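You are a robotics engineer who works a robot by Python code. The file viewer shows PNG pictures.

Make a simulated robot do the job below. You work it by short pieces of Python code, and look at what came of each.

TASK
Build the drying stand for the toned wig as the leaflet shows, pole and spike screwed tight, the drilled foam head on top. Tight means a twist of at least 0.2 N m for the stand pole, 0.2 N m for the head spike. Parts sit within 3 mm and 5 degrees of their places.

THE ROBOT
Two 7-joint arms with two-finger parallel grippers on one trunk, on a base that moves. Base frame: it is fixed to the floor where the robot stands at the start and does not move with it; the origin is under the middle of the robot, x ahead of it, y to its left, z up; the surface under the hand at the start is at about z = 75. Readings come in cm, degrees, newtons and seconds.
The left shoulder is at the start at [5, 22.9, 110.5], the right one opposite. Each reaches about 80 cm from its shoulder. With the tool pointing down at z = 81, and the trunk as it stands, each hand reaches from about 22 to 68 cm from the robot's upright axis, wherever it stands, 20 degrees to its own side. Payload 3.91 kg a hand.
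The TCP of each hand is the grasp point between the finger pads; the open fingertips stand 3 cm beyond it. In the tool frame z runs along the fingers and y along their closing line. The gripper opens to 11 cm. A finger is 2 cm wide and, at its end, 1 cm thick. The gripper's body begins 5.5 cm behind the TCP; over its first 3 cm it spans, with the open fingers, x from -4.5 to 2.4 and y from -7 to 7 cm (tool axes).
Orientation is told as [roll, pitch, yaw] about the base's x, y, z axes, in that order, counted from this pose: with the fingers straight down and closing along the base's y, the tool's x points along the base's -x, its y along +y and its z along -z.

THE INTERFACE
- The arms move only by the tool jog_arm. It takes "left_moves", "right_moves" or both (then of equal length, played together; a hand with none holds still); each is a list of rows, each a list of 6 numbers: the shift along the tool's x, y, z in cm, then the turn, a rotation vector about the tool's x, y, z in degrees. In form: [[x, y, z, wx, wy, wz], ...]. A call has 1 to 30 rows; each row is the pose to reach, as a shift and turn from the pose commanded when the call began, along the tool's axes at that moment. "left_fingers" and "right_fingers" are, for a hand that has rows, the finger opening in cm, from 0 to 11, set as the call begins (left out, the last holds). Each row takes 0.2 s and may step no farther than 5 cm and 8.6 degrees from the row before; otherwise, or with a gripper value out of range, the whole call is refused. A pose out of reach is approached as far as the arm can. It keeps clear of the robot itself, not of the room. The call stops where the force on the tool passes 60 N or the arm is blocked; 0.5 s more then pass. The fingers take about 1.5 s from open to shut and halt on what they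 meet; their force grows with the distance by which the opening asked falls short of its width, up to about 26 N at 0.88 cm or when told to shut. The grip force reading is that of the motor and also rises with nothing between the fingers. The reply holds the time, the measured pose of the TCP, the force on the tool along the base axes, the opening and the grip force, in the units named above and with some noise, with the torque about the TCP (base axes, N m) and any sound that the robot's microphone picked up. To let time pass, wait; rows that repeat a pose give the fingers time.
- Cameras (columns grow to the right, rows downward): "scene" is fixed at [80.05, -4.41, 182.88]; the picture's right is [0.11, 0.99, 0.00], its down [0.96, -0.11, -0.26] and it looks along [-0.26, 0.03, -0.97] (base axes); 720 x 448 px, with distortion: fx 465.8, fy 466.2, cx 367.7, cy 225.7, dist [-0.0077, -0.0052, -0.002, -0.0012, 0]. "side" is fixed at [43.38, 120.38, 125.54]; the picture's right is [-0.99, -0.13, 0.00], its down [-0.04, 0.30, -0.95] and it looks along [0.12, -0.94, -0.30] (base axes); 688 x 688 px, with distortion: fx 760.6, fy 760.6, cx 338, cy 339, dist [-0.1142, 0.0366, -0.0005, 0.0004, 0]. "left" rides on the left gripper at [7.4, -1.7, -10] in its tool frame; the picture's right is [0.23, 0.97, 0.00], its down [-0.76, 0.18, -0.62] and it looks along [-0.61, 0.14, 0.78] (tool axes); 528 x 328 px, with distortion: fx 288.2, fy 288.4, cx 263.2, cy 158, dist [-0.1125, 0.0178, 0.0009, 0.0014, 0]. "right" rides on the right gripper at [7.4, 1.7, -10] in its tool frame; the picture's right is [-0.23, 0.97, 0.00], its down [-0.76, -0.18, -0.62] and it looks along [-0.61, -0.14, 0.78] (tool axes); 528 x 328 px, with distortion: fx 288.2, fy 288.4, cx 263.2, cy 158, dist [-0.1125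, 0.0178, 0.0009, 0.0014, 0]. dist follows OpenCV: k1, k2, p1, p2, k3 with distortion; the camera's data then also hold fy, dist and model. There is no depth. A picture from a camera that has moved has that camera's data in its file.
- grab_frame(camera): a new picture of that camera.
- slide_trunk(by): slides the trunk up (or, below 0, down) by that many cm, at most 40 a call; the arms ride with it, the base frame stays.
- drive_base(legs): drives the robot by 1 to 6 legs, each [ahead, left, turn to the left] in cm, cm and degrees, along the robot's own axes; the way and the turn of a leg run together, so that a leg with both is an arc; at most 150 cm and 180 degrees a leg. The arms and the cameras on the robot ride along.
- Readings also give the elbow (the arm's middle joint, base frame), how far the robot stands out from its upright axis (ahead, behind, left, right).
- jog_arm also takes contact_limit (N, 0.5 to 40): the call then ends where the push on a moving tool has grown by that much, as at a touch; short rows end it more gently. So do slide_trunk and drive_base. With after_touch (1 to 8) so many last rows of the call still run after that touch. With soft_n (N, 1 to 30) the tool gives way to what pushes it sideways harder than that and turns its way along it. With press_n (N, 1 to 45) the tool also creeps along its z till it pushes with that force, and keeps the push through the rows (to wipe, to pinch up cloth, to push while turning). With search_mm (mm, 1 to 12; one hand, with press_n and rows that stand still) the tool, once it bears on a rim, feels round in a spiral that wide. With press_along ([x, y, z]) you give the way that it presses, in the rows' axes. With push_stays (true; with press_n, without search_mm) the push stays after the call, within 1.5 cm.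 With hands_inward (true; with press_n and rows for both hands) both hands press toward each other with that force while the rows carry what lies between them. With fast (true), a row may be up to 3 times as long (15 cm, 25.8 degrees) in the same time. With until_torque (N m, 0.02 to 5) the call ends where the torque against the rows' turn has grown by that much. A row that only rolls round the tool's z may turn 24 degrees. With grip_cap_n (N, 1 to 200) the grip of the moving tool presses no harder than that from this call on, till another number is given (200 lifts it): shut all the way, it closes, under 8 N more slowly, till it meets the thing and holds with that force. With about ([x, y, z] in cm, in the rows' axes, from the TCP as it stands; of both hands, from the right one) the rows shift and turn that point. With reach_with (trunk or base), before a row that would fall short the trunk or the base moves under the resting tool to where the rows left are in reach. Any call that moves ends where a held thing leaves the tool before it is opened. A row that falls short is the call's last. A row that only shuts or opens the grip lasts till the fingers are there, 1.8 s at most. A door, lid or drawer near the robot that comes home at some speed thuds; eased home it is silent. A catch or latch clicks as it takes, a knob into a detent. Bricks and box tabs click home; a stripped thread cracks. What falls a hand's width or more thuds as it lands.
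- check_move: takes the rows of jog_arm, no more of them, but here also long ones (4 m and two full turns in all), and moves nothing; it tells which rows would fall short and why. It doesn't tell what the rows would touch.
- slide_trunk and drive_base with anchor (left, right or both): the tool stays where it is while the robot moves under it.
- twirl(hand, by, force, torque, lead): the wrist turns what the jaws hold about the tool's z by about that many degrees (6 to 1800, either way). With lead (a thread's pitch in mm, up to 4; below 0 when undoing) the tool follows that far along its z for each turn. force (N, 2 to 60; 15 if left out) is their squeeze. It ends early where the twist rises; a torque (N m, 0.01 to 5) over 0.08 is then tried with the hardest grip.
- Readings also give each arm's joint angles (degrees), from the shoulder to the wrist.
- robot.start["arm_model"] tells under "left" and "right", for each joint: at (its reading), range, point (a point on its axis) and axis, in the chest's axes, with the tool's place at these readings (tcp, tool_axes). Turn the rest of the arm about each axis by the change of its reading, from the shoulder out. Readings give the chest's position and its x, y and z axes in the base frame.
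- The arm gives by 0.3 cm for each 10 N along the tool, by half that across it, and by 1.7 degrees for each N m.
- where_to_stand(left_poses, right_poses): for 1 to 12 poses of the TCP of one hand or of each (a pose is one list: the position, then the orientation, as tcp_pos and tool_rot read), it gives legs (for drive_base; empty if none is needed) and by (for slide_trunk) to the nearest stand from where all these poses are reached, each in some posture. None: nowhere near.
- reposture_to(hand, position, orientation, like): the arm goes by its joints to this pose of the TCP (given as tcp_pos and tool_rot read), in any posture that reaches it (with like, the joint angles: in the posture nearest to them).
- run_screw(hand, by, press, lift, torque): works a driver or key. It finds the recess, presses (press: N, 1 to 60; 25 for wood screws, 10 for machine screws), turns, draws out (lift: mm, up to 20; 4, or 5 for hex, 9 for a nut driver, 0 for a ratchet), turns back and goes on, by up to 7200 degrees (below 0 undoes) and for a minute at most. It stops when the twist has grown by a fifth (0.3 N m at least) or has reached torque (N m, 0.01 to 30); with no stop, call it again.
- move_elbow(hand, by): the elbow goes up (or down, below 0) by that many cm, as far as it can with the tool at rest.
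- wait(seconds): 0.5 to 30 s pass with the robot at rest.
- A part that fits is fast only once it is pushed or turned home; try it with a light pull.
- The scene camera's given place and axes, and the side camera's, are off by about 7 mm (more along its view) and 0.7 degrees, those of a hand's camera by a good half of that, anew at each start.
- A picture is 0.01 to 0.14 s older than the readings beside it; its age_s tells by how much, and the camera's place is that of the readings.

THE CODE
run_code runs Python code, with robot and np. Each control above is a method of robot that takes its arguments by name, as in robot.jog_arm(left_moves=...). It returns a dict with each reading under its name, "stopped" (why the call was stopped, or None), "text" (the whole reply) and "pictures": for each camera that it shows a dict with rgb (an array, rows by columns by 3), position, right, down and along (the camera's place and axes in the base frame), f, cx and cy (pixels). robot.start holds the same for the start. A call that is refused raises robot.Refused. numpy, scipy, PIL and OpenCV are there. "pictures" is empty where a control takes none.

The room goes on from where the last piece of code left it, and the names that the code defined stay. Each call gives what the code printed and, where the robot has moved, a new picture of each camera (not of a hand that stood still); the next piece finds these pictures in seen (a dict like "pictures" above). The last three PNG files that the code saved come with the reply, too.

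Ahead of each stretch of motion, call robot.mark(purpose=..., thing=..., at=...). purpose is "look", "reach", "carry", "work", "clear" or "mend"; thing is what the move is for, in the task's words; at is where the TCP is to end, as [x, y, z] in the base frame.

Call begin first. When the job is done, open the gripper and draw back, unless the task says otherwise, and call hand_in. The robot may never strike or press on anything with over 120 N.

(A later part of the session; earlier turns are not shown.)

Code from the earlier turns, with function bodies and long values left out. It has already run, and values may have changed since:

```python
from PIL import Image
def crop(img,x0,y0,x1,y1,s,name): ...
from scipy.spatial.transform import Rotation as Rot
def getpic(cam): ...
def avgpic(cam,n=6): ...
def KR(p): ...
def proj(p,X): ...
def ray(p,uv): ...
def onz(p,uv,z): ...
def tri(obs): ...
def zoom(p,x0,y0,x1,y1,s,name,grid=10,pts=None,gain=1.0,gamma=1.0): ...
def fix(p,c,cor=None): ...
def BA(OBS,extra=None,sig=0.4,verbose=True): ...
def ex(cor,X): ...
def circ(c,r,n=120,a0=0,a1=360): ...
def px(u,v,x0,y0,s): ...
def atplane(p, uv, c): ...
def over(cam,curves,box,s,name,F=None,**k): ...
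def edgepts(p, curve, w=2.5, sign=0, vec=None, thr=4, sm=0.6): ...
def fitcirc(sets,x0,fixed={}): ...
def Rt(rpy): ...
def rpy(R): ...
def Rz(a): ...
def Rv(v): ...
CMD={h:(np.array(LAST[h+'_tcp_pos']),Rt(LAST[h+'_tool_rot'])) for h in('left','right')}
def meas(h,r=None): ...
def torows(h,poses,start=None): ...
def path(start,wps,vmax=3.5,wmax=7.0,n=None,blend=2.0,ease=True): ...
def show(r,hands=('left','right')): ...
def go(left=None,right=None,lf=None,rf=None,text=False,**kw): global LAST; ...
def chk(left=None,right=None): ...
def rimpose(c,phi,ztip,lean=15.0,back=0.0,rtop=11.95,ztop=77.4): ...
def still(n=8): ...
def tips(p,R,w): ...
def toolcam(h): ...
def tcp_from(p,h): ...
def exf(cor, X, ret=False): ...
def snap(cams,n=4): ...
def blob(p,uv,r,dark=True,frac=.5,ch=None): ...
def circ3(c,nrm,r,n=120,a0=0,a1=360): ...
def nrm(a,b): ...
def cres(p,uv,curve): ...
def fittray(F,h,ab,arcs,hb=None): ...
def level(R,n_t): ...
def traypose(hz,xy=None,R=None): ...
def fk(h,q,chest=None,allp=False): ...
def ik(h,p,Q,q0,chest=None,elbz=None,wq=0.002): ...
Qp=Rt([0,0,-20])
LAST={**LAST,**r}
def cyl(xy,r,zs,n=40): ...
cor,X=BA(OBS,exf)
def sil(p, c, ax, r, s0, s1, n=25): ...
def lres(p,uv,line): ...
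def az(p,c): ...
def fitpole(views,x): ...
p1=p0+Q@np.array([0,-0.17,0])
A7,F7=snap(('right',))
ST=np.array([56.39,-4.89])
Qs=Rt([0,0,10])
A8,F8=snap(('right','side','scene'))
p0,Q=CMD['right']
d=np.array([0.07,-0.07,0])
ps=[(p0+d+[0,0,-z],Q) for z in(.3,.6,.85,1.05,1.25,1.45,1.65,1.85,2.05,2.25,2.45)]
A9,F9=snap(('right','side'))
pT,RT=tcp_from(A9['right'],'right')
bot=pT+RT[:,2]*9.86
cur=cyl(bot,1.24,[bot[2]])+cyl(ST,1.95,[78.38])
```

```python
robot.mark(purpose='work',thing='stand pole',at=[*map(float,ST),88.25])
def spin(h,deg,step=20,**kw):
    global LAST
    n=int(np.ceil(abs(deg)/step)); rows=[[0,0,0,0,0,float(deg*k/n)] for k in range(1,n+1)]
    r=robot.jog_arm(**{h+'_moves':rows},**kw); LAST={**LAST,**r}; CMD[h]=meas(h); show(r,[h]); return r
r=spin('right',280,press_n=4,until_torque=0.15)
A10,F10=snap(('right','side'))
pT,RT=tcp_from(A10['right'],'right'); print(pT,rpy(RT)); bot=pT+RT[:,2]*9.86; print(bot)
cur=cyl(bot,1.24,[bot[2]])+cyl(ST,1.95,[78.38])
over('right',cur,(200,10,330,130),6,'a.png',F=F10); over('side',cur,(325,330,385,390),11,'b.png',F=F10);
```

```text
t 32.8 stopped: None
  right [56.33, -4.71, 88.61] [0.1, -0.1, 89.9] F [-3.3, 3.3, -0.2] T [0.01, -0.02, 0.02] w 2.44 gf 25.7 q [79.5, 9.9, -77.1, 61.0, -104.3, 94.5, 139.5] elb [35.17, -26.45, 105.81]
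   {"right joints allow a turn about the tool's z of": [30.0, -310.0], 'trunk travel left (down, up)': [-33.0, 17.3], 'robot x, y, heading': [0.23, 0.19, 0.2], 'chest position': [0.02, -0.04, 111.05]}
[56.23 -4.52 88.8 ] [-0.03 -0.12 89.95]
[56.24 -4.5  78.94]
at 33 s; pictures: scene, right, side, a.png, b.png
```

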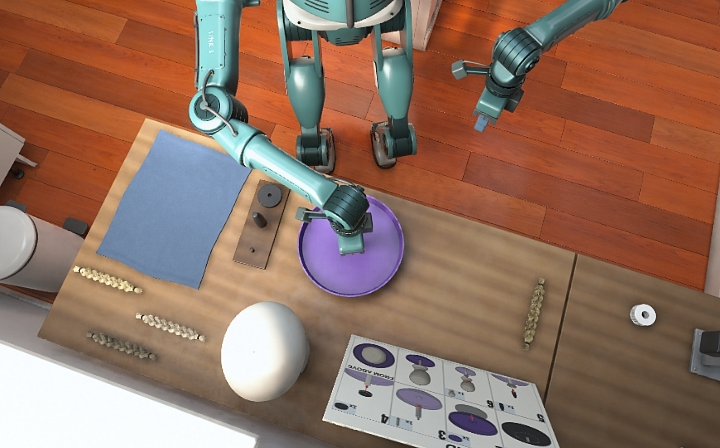

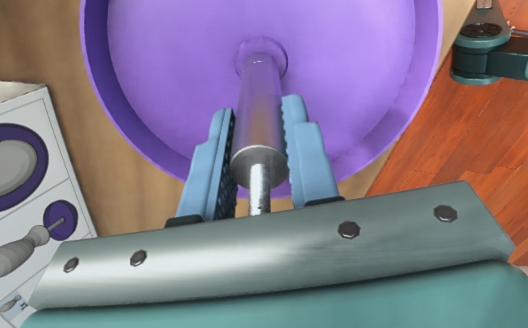

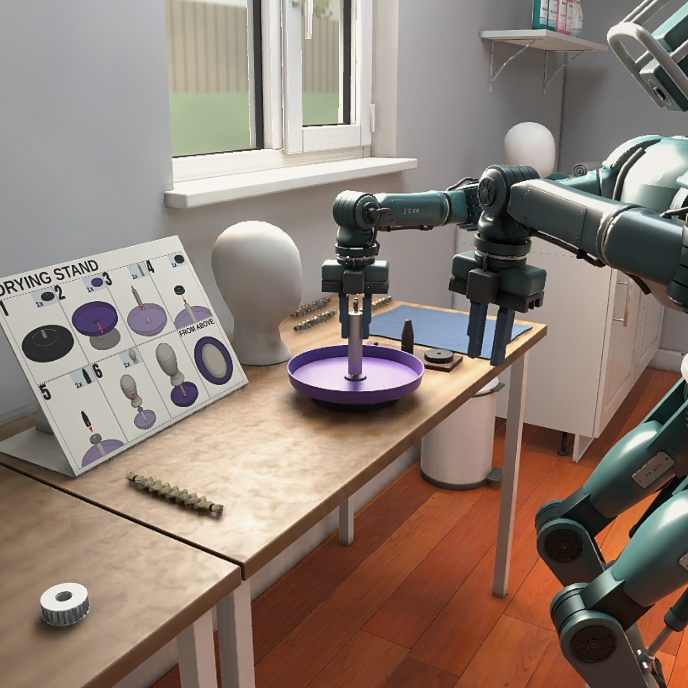

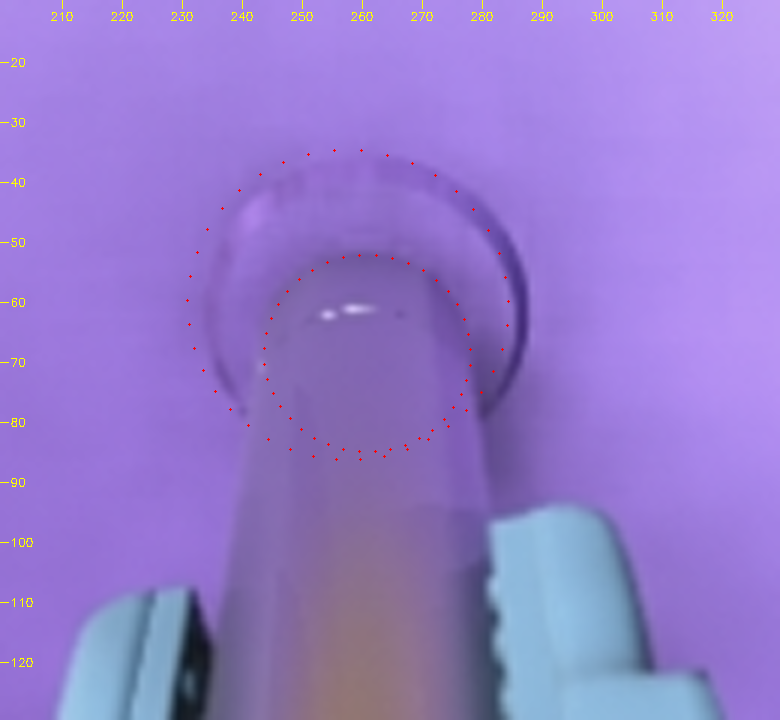

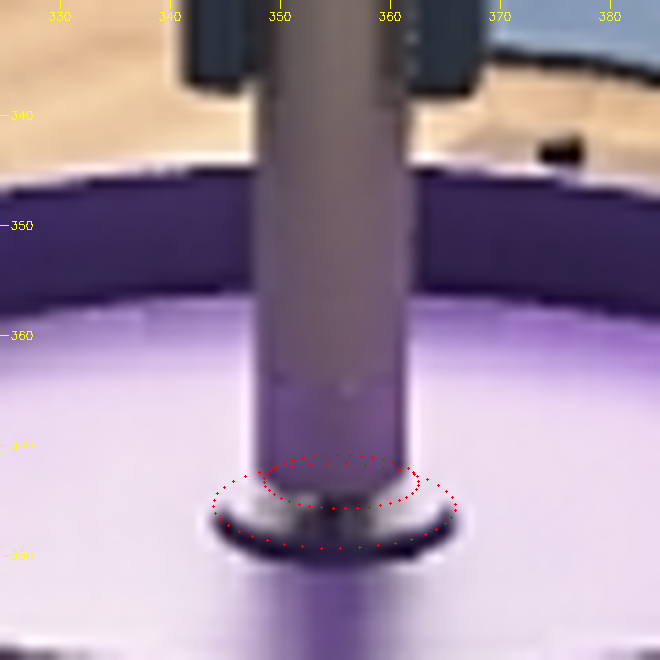

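```python
def traynow(F,x0=None):
    return fittray(F,np.r_[ST,78.35],(0,0),[('scene',12.12,100,270,480,[-.7,0,.7]),('side',12.12,50,50,130,None),('side',11.8,20,215,255,None),('side',11.8,30,300,370,None)])
Fs=snap(('scene','side'))[1]; traynow(Fs); traynow(F8)
r=robot.twirl(hand='right',by=1800,force=15,torque=0.3,lead=1.4); LAST={**LAST,**r}; CMD['right']=meas('right'); print(r['text'])
A11,F11=snap(('right','side','scene')); traynow(F11)
cur=cyl(ST,1.24,[78.38])+cyl(ST,1.95,[78.38])
over('side',cur,(325,290,385,390),9,'b.png',F=F11);
```

```text
tray [56.36 -4.99 78.45  0.04  0.14] 0.09925121722707868 200
tray [56.36 -4.99 78.45  0.02  0.16] 0.09743435799140798 200
time_s: 98.4
left_tcp_pos: [36.02, 26.02, 96.27]
left_tool_rot: [-5.2, 0.0, 55.2]
left_ft_force: [0.1, 0.2, 0.3]
left_mean force: [-0.19, -0.14, 0.26]
left_ft_torque: [0.02, -0.01, -0.01]
left_grip_width: 2.4
left_finger_force: 0.1
left_joint angles: [91.3, 70.0, -82.8, 128.4, -86.5, 91.6, -66.2]
left_elbow: [17.46, 51.36, 111.58]
right_tcp_pos: [56.43, -4.87, 88.21]
right_tool_rot: [0.2, -1.1, 79.5]
right_ft_force: [-0.4, 0.7, 0.2]
right_mean force: [0.03, -0.15, 0.08]
right_ft_torque: [0.0, -0.01, 0.03]
right_grip_width: 3.89
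right_finger_force: 0.1
right_joint angles: [82.5, 11.3, -84.0, 61.9, -98.1, 89.7, 150.7]
right_elbow: [35.73, -27.05, 107.19]
trunk travel left (down, up): [-33.0, 17.3]
robot x, y, heading: [0.23, 0.19, 0.2]
stands out: [62.3, 29.5, 57.6, 33.6]
chest position: [0.05, -0.08, 111.06]
chest axes: [[1.0, 0.0, 0.0], [0.0, 1.0, 0.0], [0.0, 0.0, 1.0]]
fingers rolled: 1090.0
strokes: 7
tray [56.36 -4.99 78.45  0.04  0.15] 0.09800507736881646 200
at 98 s; pictures: scene, right, side, b.png
```

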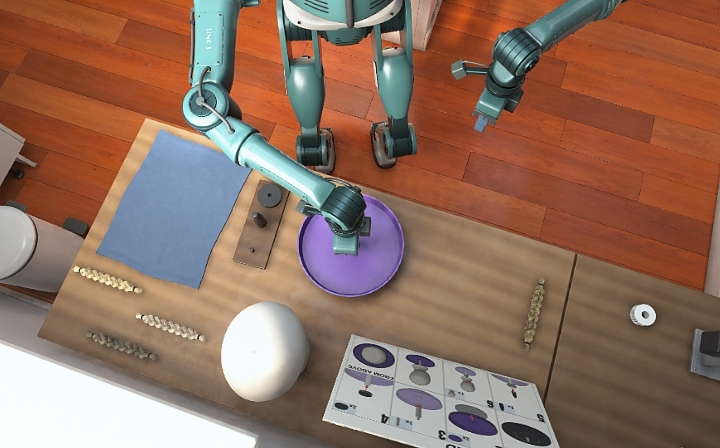

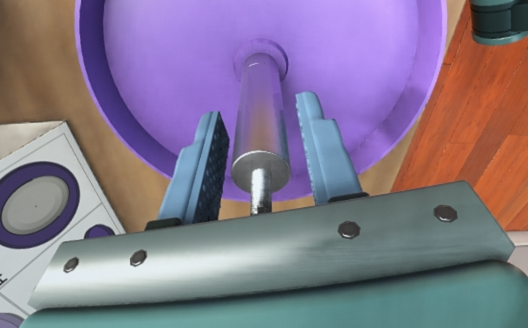

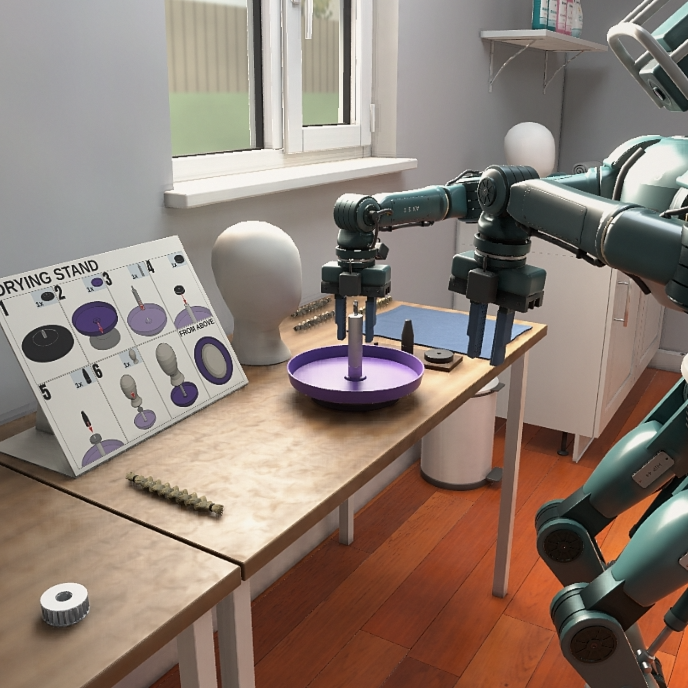

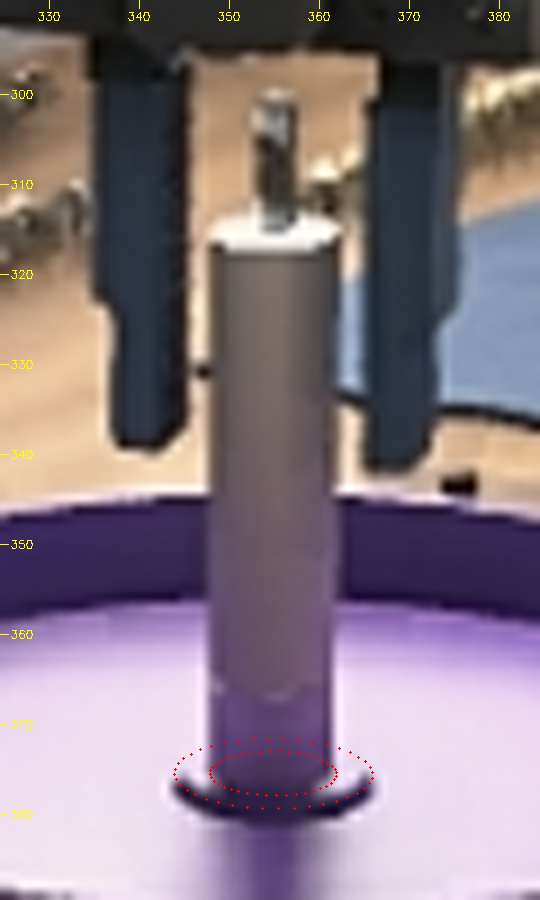

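```python
print(r['stopped'],[k for k in r if not k.startswith(('left','right'))])
def prof(p,u,v0,v1): return np.round(p['rgb'][v0:v1,u-1:u+2].astype(float).mean((1,2)))
for nm,F in(('8',F8),('9',F9),('10',F10),('11',F11)): print(nm,prof(F['side'],355,359,385), prof(F['side'],351,368,382))
S=F11['side']
print(atplane(S,[px(*q,325,290,9) for q in[(274,232),(274,95),(208,232),(341,232),(275,696)]],np.r_[ST,0]))
ims=[zoom(F['side'],340,355,372,388,12,None,gamma=.9) for F in(F9,F10,F11)]
Image.fromarray(np.hstack(ims)).save('a.png')
print(tcp_from(A11['right'],'right')[0],rpy(tcp_from(A11['right'],'right')[1]))
over('right',cur+cyl(ST,1.24,[89.4]),(200,10,330,220),5,'b.png',F=F11);
```

```text
None ['stopped', 'text', 'time_s', 'trunk travel left (down, up)', 'robot x, y, heading', 'stands out', 'chest position', 'chest axes', 'fingers rolled', 'strokes', 'pictures']
8 [ 99. 100.  97.  88. 243. 236. 231. 232. 244. 239.  82. 176. 135.  82.  74.  98.  97. 109. 135. 133.  62.  42. 101. 183. 175. 174.] [229. 222. 228. 228. 224. 221. 229. 228. 221. 222. 174.  59.  37. 179.]
9 [102. 101. 101. 102. 101.  89.  99.  99.  98.  96.  96.  96.  94.  92.  87.  73.  57.  60.  62.  66.  54.  49.  67. 104. 102. 103.] [ 99.  99.  99.  95.  88.  78. 172. 175. 160. 163. 121.  51.  38. 117.]
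10 [100. 100.  99.  99. 100. 101. 100.  96.  96.  95.  93.  93.  92.  91.  86.  82.  53.  45.  56.  55.  51.  47.  65. 100. 101. 103.] [ 98.  98.  98.  95.  90.  83.  81. 128. 109. 102.  80.  47.  39. 107.]
11 [ 98.  98.  97.  97.  96.  96.  95.  96. 107.  90.  88.  91.  89.  86.  81.  74.  73.  66.  58.  49.  48.  47.  59.  86.  88.  93.] [ 97.  97.  96.  93.  90.  87.  84.  77.  70.  53.  46.  46.  39. 100.]
[[-0.07 89.45]
 [-0.09 92.17]
 [-1.33 89.44]
 [ 1.22 89.46]
 [ 0.03 79.99]]
[56.38 -4.76 88.18] [-0.01 -1.09 79.49]
at 98 s; pictures: a.png, b.png
```

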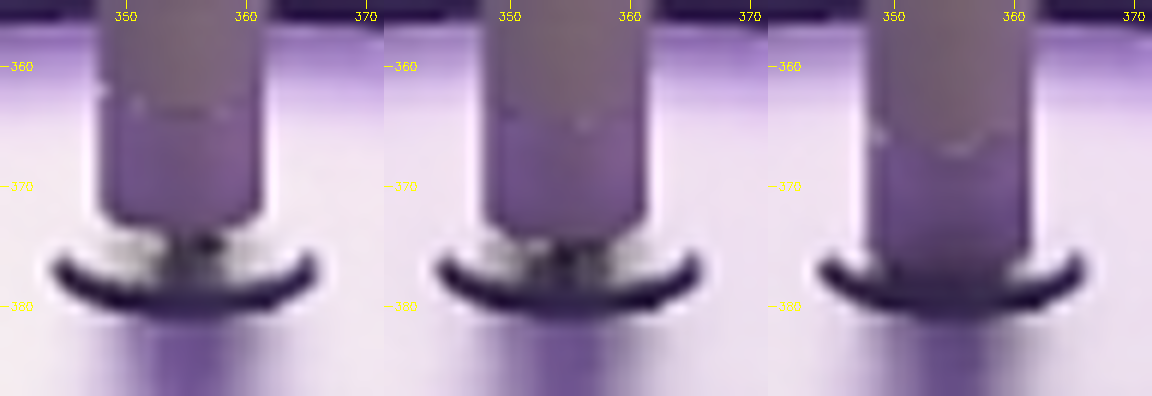

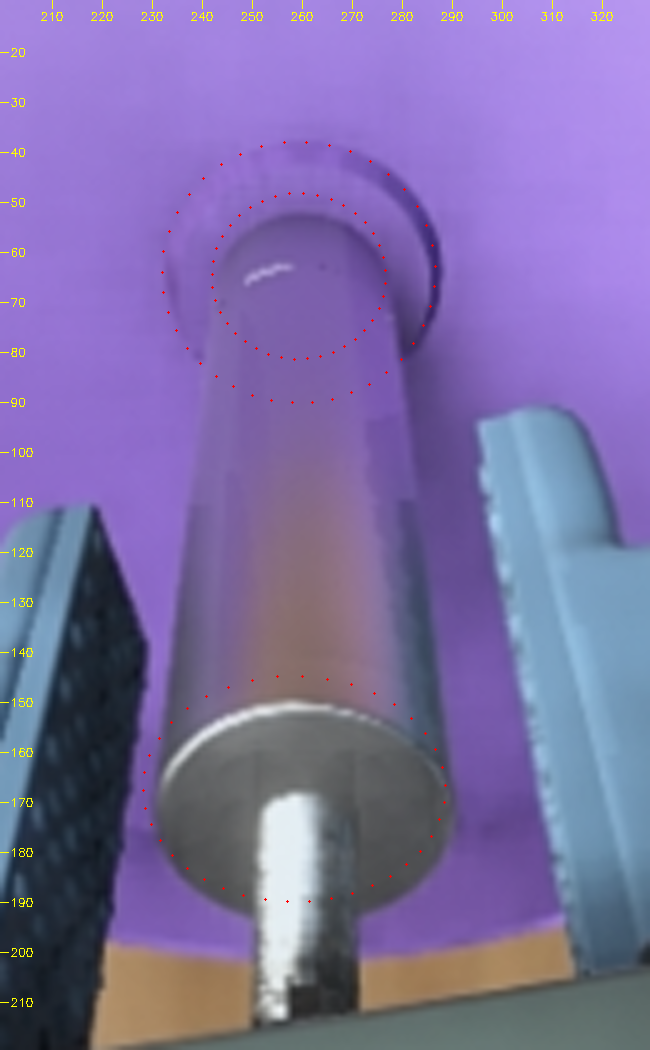

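```python
def rollpath(h,pend,yaw_end,total,step=22):
    # roll about the vertical by total degrees (yaw sense) while easing to an upright pose at pend
    p0,Q0=CMD[h]; Qe=Rt([0,0,yaw_end]); n=int(np.ceil(abs(total)/step))
    Qs0=Rz(-total)@Qe; dv=np.degrees(Rot.from_matrix(Q0.T@Qs0).as_rotvec())
    return [(p0+(pend-p0)*k/n, Rz(total*k/n)@Q0@Rv(dv*k/n)) for k in range(1,n+1)]
CMD['right']=(np.array([56.42,-4.85,88.2]),Rt([0.1,-1.1,79.5]))
SK=np.array([56.37,-4.77])
ps=rollpath('right',np.r_[SK,88.2],79.5+176,176,step=8.4)
rows=torows('right',ps); print(len(rows),np.round(rows[-1],2))
r=go(right=ps)
r=robot.twirl(hand='right',by=540,force=15,torque=0.3,lead=1.4); LAST={**LAST,**r}; CMD['right']=meas('right'); print(r['text'])
A12,F12=snap(('right','side','scene')); traynow(F12)
over('side',cur,(325,290,385,390),9,'b.png',F=F12);
```

```text
21 [  -0.07    0.06    0.     -1.68    0.21 -175.99]
t 103.0 stopped: None
  right [56.25, -4.84, 88.22] [0.2, -0.2, -104.4] F [0.0, 0.1, 0.3] T [0.03, -0.01, -0.03] w 3.89 gf 0.0 q [85.1, 10.9, -88.9, 61.9, -94.7, 87.9, -24.6] elb [35.83, -26.6, 108.57]
   {"right joints allow a turn about the tool's z of": [200.0, -140.0], 'trunk travel left (down, up)': [-33.0, 17.3], 'robot x, y, heading': [0.23, 0.19, 0.2], 'chest position': [0.05, -0.08, 111.06]}
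time_s: 128.9
left_tcp_pos: [36.02, 26.02, 96.27]
left_tool_rot: [-5.2, 0.0, 55.2]
left_ft_force: [0.2, 0.1, -0.2]
left_mean force: [-0.04, -0.04, -0.08]
left_ft_torque: [-0.01, 0.04, 0.01]
left_grip_width: 2.4
left_finger_force: 0.0
left_joint angles: [91.3, 70.0, -82.8, 128.4, -86.5, 91.6, -66.2]
left_elbow: [17.46, 51.36, 111.58]
right_tcp_pos: [56.27, -4.9, 88.17]
right_tool_rot: [0.0, -0.1, -145.5]
right_ft_force: [0.6, -0.3, -0.7]
right_mean force: [-0.18, -0.01, 0.05]
right_ft_torque: [-0.02, 0.01, 0.01]
right_grip_width: 3.84
right_finger_force: 0.1
right_joint angles: [84.7, 10.8, -88.2, 61.3, -94.9, 88.3, 15.9]
right_elbow: [35.64, -26.77, 108.43]
trunk travel left (down, up): [-33.0, 17.3]
robot x, y, heading: [0.23, 0.19, 0.2]
stands out: [65.9, 29.5, 57.6, 33.1]
chest position: [0.05, -0.08, 111.06]
chest axes: [[1.0, 0.0, 0.0], [0.0, 1.0, 0.0], [0.0, 0.0, 1.0]]
fingers rolled: 209.0
strokes: 4
stopped: it turns too hard, or the strokes slip, at about 0.26 N m
tray [56.36 -4.99 78.45  0.03  0.17] 0.0995775481340054 200
at 129 s; pictures: scene, right, side, b.png
```

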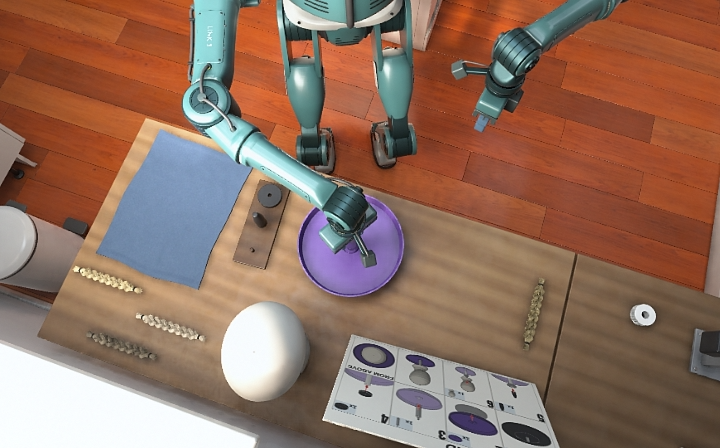

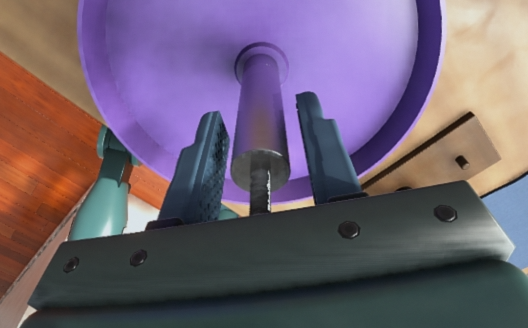

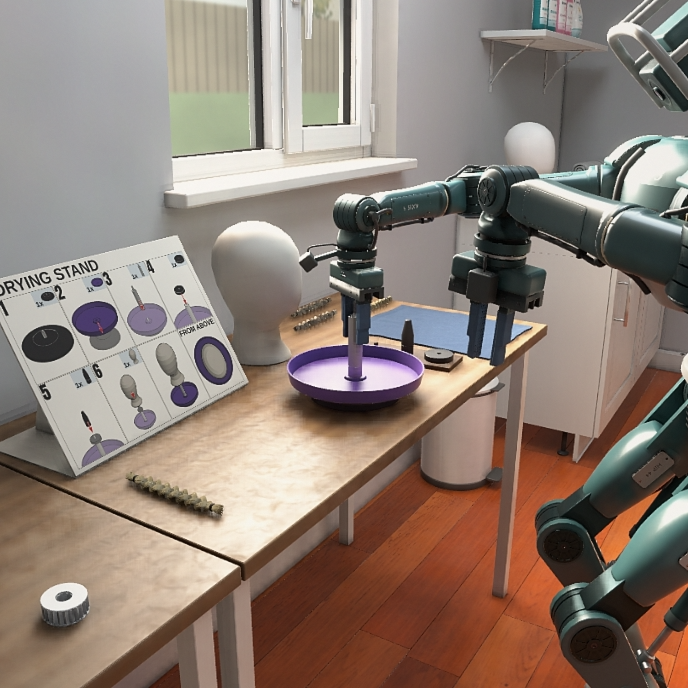

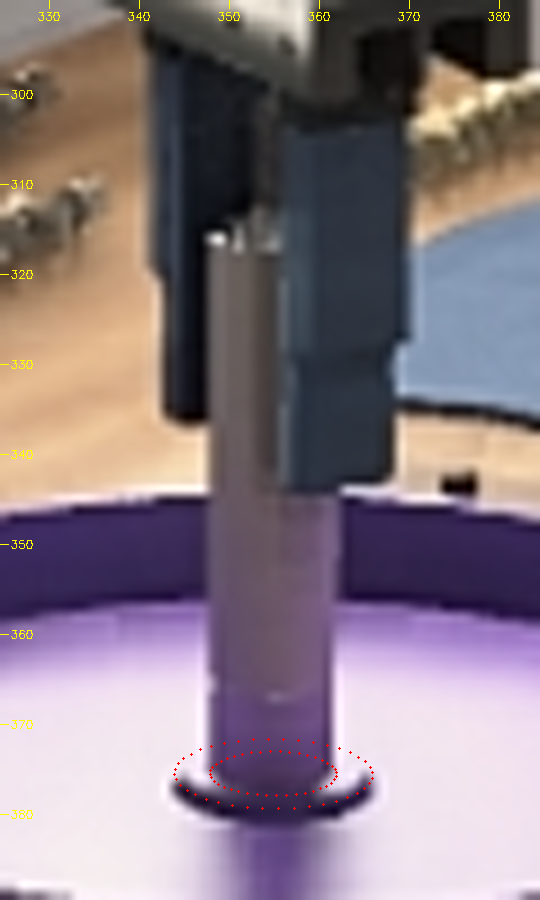

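```python
G=snap(('side','scene'),10)[1]
ims=[zoom(F['side'],282,338,430,415,7,None,gamma=.7,grid=0) for F in(F11,G)]
Image.fromarray(np.vstack(ims)).save('a.png')
d=np.abs(F11['side']['rgb'].astype(float)-G['side']['rgb']).mean(2); d2=np.abs(F10['side']['rgb'].astype(float)-F11['side']['rgb']).mean(2)
Image.fromarray(np.vstack([zoom(np.repeat(np.clip(k*8,0,255).astype(np.uint8)[...,None],3,2),282,338,430,415,7,None,grid=0) for k in(d2,d)])).save('b.png')
d=np.abs(F11['scene']['rgb'].astype(float)-G['scene']['rgb']).mean(2)
zoom(np.repeat(np.clip(d*8,0,255).astype(np.uint8)[...,None],3,2),285,185,415,305,7,'c.png',grid=0);
```

```text
at 129 s; pictures: a.png, b.png, c.png
```

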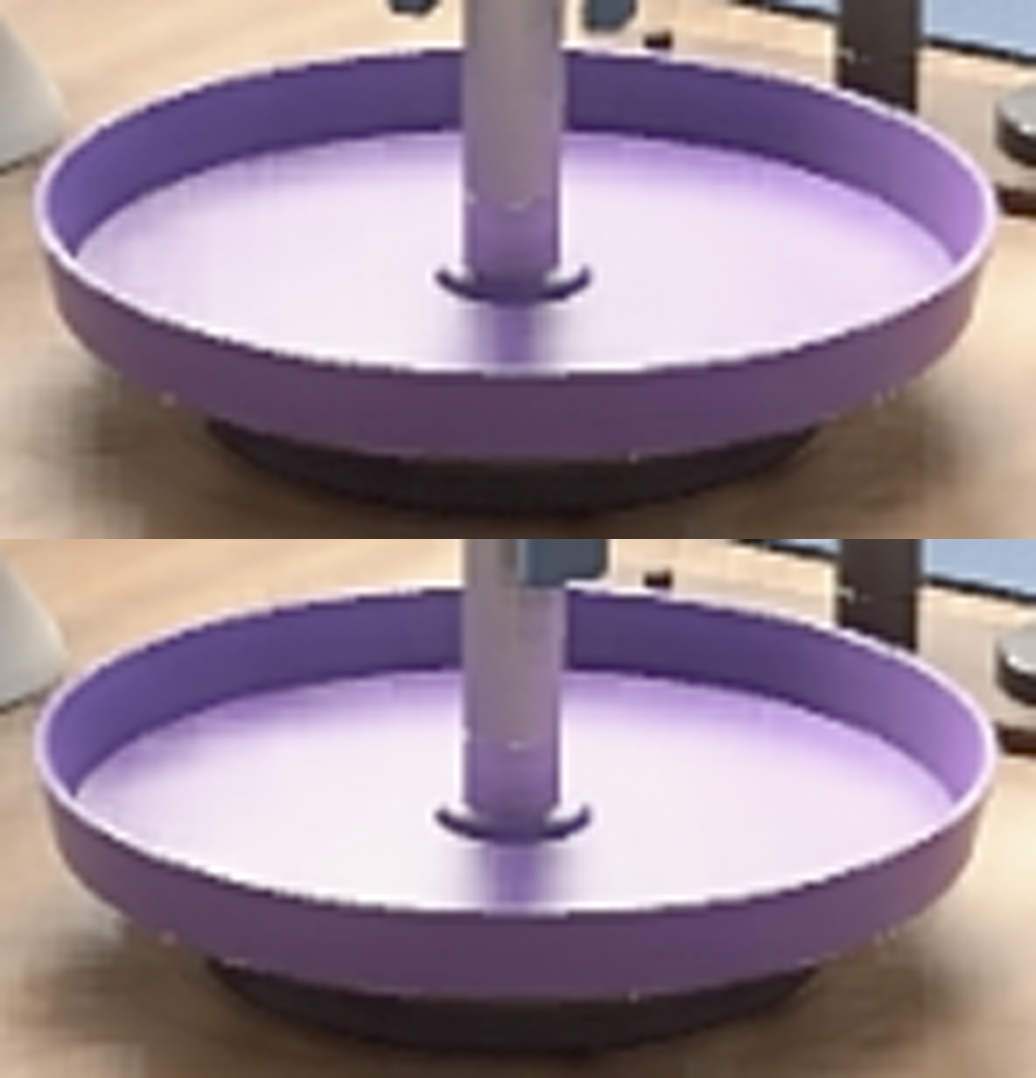

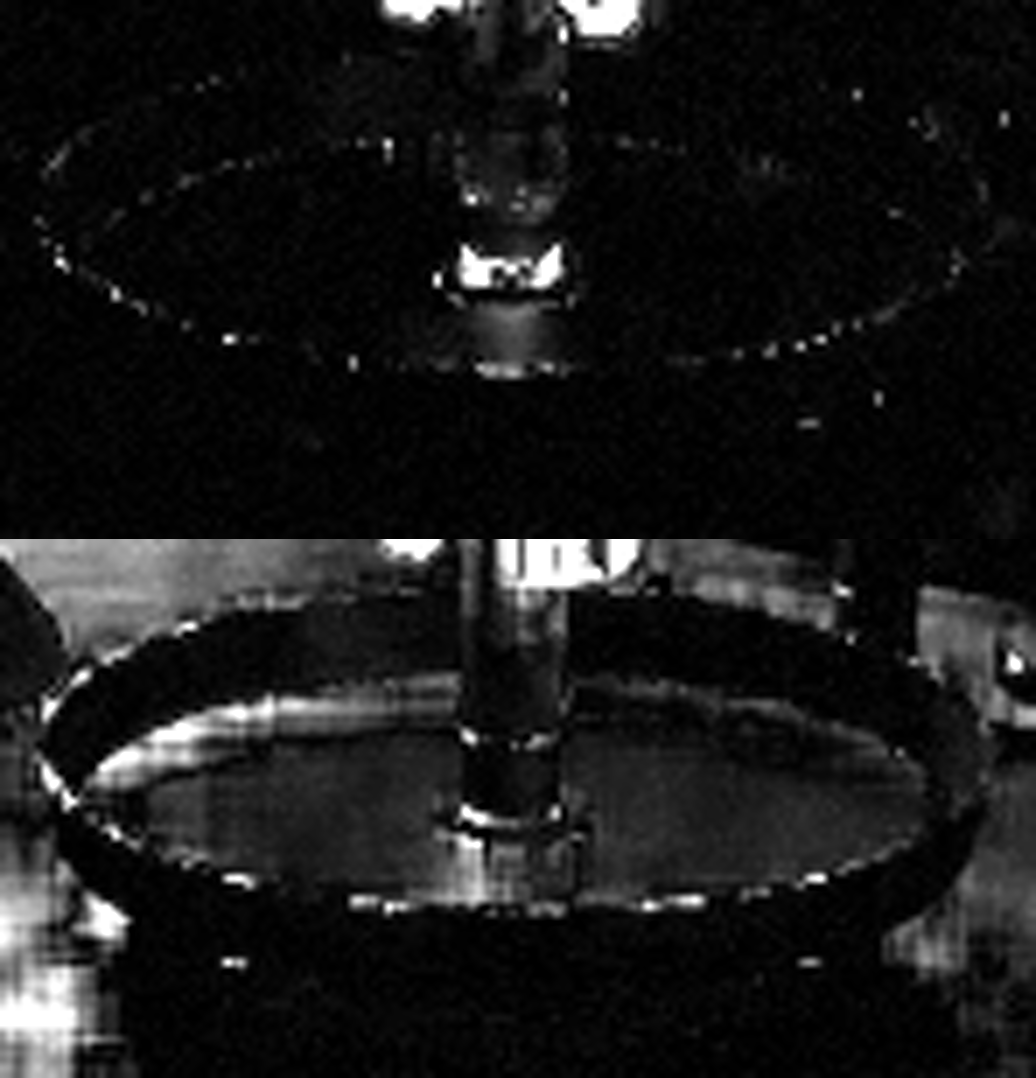

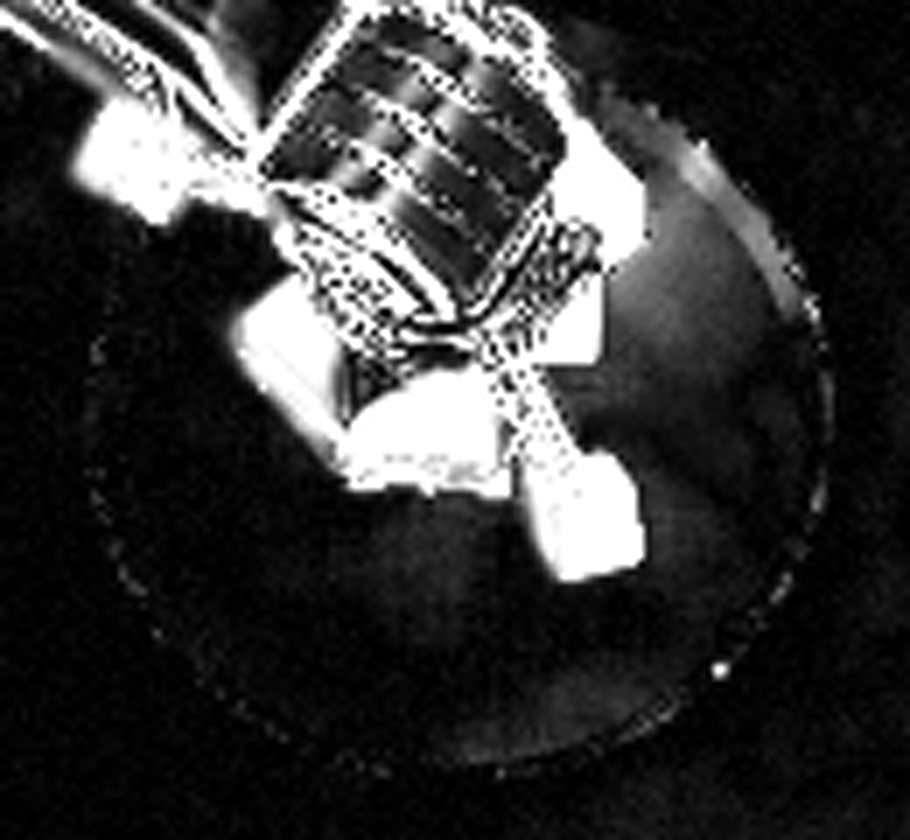

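```python
r=robot.jog_arm(right_moves=[[0,0,0,0,0,0]]*2,right_fingers=0,grip_cap_n=200); LAST={**LAST,**r}; show(r,['right'])
r=spin('right',30,step=1.5,until_torque=0.32); print(r['text'][-400:])
```

```text
t 129.9 stopped: None
  right [56.27, -4.89, 88.17] [0.0, -0.1, -145.5] F [-0.6, -0.4, -0.9] T [0.01, 0.0, 0.03] w 2.44 gf 26.0 q [84.7, 10.8, -88.2, 61.3, -94.9, 88.3, 15.9] elb [35.64, -26.77, 108.43]
   {"right joints allow a turn about the tool's z of": [160.0, -180.0], 'trunk travel left (down, up)': [-33.0, 17.3], 'robot x, y, heading': [0.23, 0.19, 0.2], 'chest position': [0.05, -0.08, 111.06]}
t 131.7 stopped: stopped in row 4 (right hand): the torque grew by the amount asked; the commanded pose is now the measured one
  right [56.26, -4.89, 88.17] [-0.1, -0.1, -149.9] F [0.1, 0.4, 0.1] T [-0.01, 0.02, -0.05] w 2.44 gf 25.8 q [84.7, 10.8, -88.1, 61.3, -95.0, 88.4, 20.3] elb [35.72, -26.64, 108.22]
   {"right joints allow a turn about the tool's z of": [150.0, -190.0], 'trunk travel left (down, up)': [-33.0, 17.3], 'robot x, y, heading': [0.23, 0.19, 0.2], 'chest position': [0.05, -0.08, 111.06], 'stopped in row 4 (right hand)': 'the torque grew by the amount asked; the commanded pose is now the measured one'}
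2]
right joints allow a turn about the tool's z of: [150.0, -190.0]
trunk travel left (down, up): [-33.0, 17.3]
robot x, y, heading: [0.23, 0.19, 0.2]
stands out: [66.0, 29.5, 57.6, 33.1]
chest position: [0.05, -0.08, 111.06]
chest axes: [[1.0, 0.0, 0.0], [0.0, 1.0, 0.0], [0.0, 0.0, 1.0]]
stopped in row 4 (right hand): the torque grew by the amount asked; the commanded pose is now the measured one
at 132 s; pictures: scene, right, side
```

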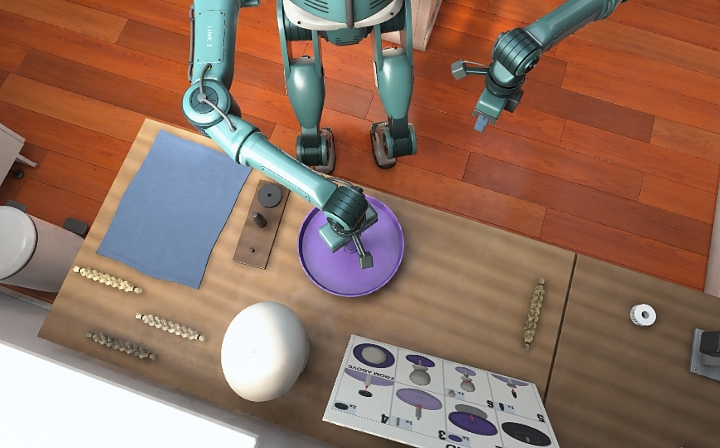

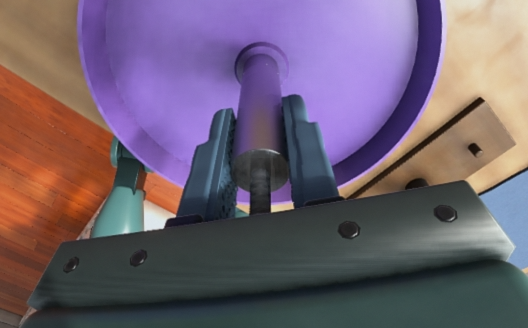

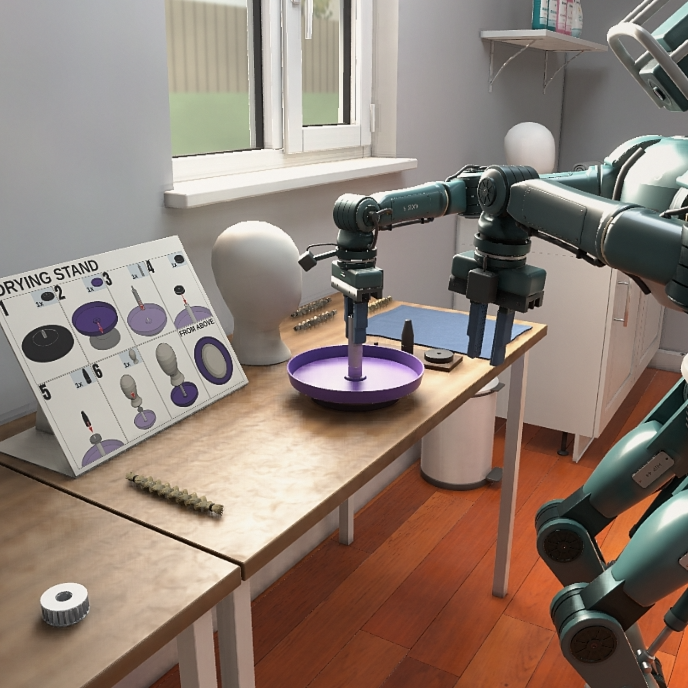

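```python
p0,Q=CMD['right']; DS=X['disc'][:2].copy()
robot.mark(purpose='clear',thing='stand pole',at=[float(p0[0]),float(p0[1]),97.0])
r=go(right=[(p0,Q)],rf=8.2)
robot.mark(purpose='reach',thing='neck disc',at=[*map(float,DS),79.1])
ps=path((p0,Q),[(p0+[0,0,9.5],Rz(22)@Q),(np.r_[DS+[1,1.5],94],Rt([0,0,-42])),(np.r_[DS,84.5],Qp)],blend=3,wmax=7.6)
print(len(ps)); print(np.array([p for p,_ in ps])[:9])
r=go(right=ps)
A13,F13=snap(('right','side'))
pT,RT=tcp_from(A13['right'],'right'); print(pT,rpy(RT))
cur=cyl(DS,2.87,[77.07])+cyl(DS,.43,[77.07],12)+cyl(X['spike'],1.22,[75.77,79.85])+cyl(X['spike'],.6,[83.0],12)
over('right',cur,(180,10,340,220),5,'a.png',F=F13);
```

```text
t 132.7 stopped: None
  right [56.27, -4.9, 88.17] [0.0, -0.1, -149.7] F [0.0, -0.8, 0.6] T [0.04, -0.02, 0.01] w 8.23 gf 0.0 q [84.7, 10.8, -88.1, 61.3, -95.0, 88.4, 20.1] elb [35.72, -26.64, 108.22]
   {"right joints allow a turn about the tool's z of": [150.0, -190.0], 'trunk travel left (down, up)': [-33.0, 17.3], 'robot x, y, heading': [0.23, 0.19, 0.2], 'chest position': [0.05, -0.08, 111.06]}
22
[[ 56.26  -4.89  88.56]
 [ 56.26  -4.89  89.74]
 [ 56.26  -4.89  91.7 ]
 [ 56.26  -4.89  94.45]
 [ 56.07  -5.12  97.  ]
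 [ 55.16  -6.24  97.36]
 [ 54.02  -7.64  97.07]
 [ 52.88  -9.04  96.76]
 [ 51.73 -10.44  96.45]]
t 137.6 stopped: None
  right [41.76, -23.2, 84.48] [0.2, 0.0, -19.9] F [-0.2, -0.1, -0.2] T [0.03, 0.0, 0.04] w 8.23 gf 0.1 q [77.1, 55.0, -88.3, 111.7, -100.2, 84.5, -103.0] elb [23.75, -47.16, 106.89]
   {"right joints allow a turn about the tool's z of": [280.0, -70.0], 'trunk travel left (down, up)': [-33.0, 17.3], 'robot x, y, heading': [0.23, 0.19, 0.2], 'chest position': [0.05, -0.08, 111.06]}
[ 41.66 -22.95  84.62] [  0.09  -0.06 -19.83]
at 138 s; pictures: scene, right, side, a.png
```

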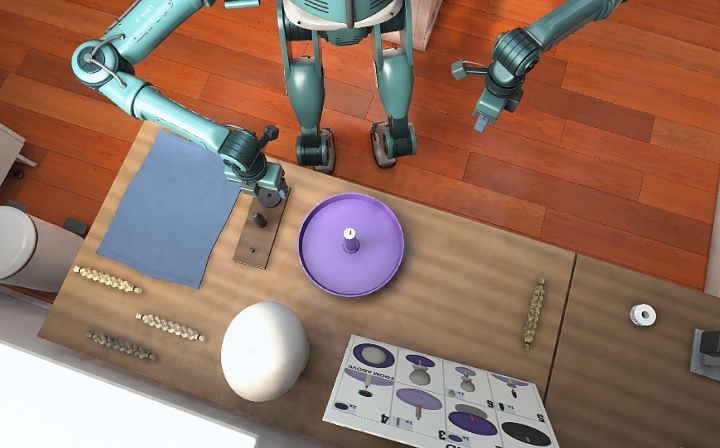

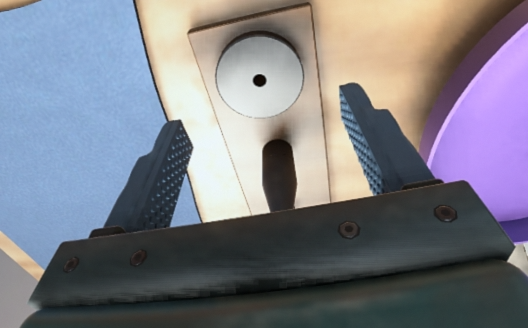

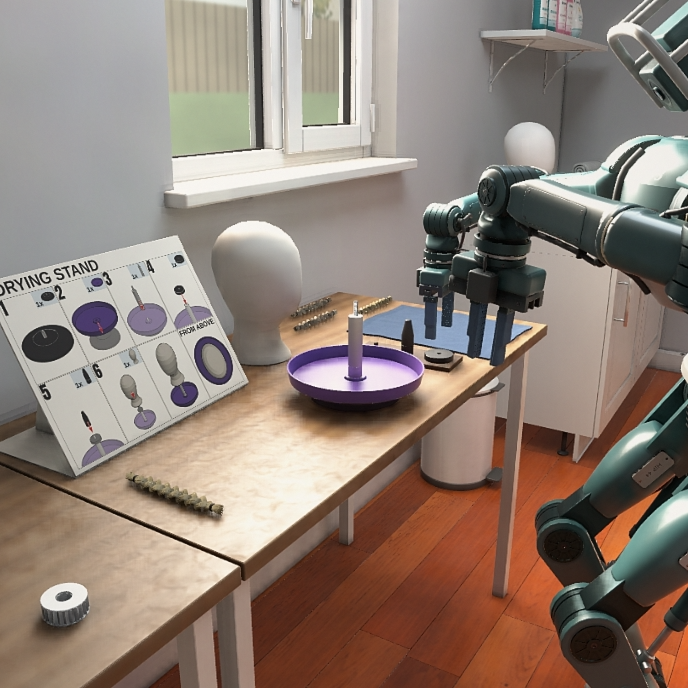

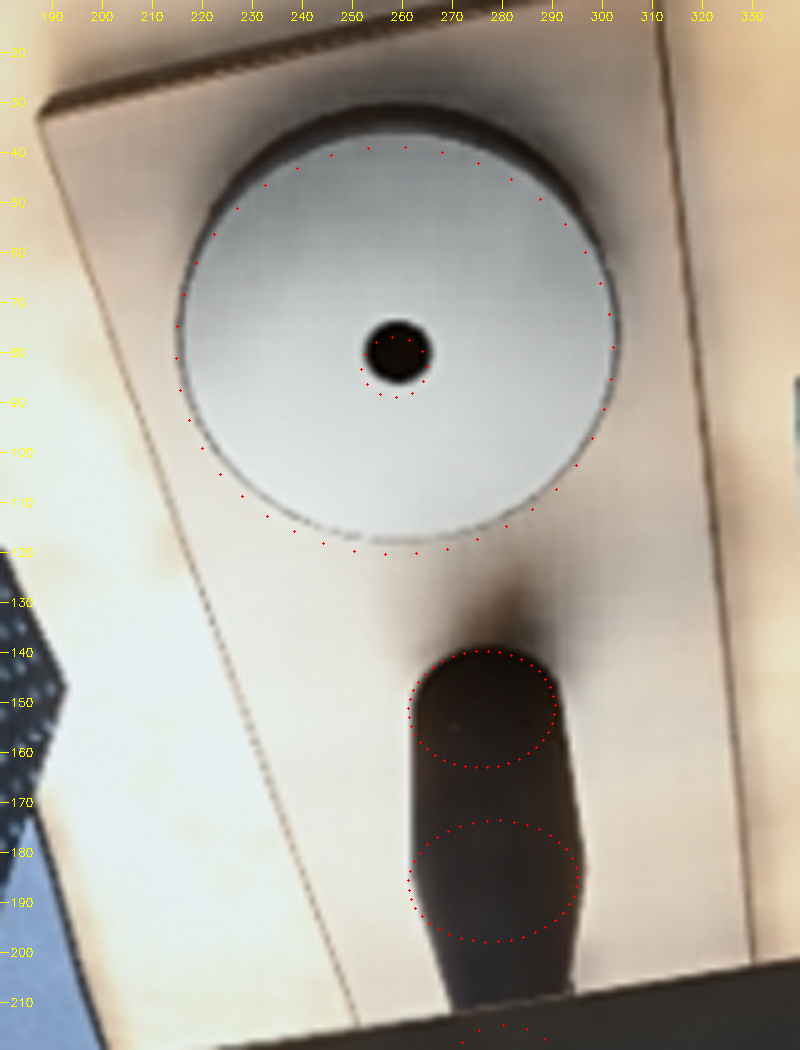

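```python
hd=blob(F13['right'],(259,80),12); D=onz(F13['right'],hd,77.07)[0]; off=D-pT; print(hd,D,off,RT.T@off)
G13=snap(('scene','side'),8)[1]
pg=CMD['right'][0]+np.r_[off[:2],0]+[0.08,-0.02,0]; pg[2]=79.1; print(pg)
r=go(right=path(CMD['right'],[(pg,Qp)],vmax=2.0))
A14,F14=snap(('right','side'))
pT,RT=tcp_from(A14['right'],'right'); print(pT,rpy(RT))
hd=blob(F14['right'],proj(F14['right'],[*D[:2],77.07])[0],16); D=onz(F14['right'],hd,77.07)[0]; print(hd,D,RT.T@(D-pT))
cur=cyl(D,2.87,[77.07,75.77])+cyl(D,.43,[77.07],12)
over('right',cur,(150,30,370,220),5,'a.png',F=F14); zoom(F14['side'],410,315,470,375,12,'b.png'); zoom(G13['scene'],335,218,365,258,20,'c.png',grid=5,pts=proj(G13['scene'],np.vstack(cyl(ST,1.24,[89.42])+cyl(ST,.4,[92.15],12))));
```

```text
[259.14  79.97] [ 41.49 -22.94  77.07] [-0.17  0.01 -7.55] [ 0.17 -0.06  7.54]
[ 41.55 -23.11  79.1 ]
t 139.1 stopped: None
  right [41.61, -23.13, 79.01] [0.0, 0.0, -20.0] F [0.3, -0.1, 0.8] T [0.01, -0.02, 0.0] w 8.23 gf 0.0 q [73.6, 53.5, -93.4, 108.7, -104.8, 77.6, -102.9] elb [24.41, -46.45, 104.9]
   {"right joints allow a turn about the tool's z of": [280.0, -70.0], 'trunk travel left (down, up)': [-33.0, 17.3], 'robot x, y, heading': [0.23, 0.19, 0.2], 'chest position': [-0.0, 0.0, 110.68]}
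[ 41.55 -23.03  79.15] [  0.02   0.01 -19.91]
[260.51 126.49] [ 41.53 -22.99  77.07] [0.04 0.03 2.08]
at 139 s; pictures: scene, right, side, a.png, b.png, c.png
```

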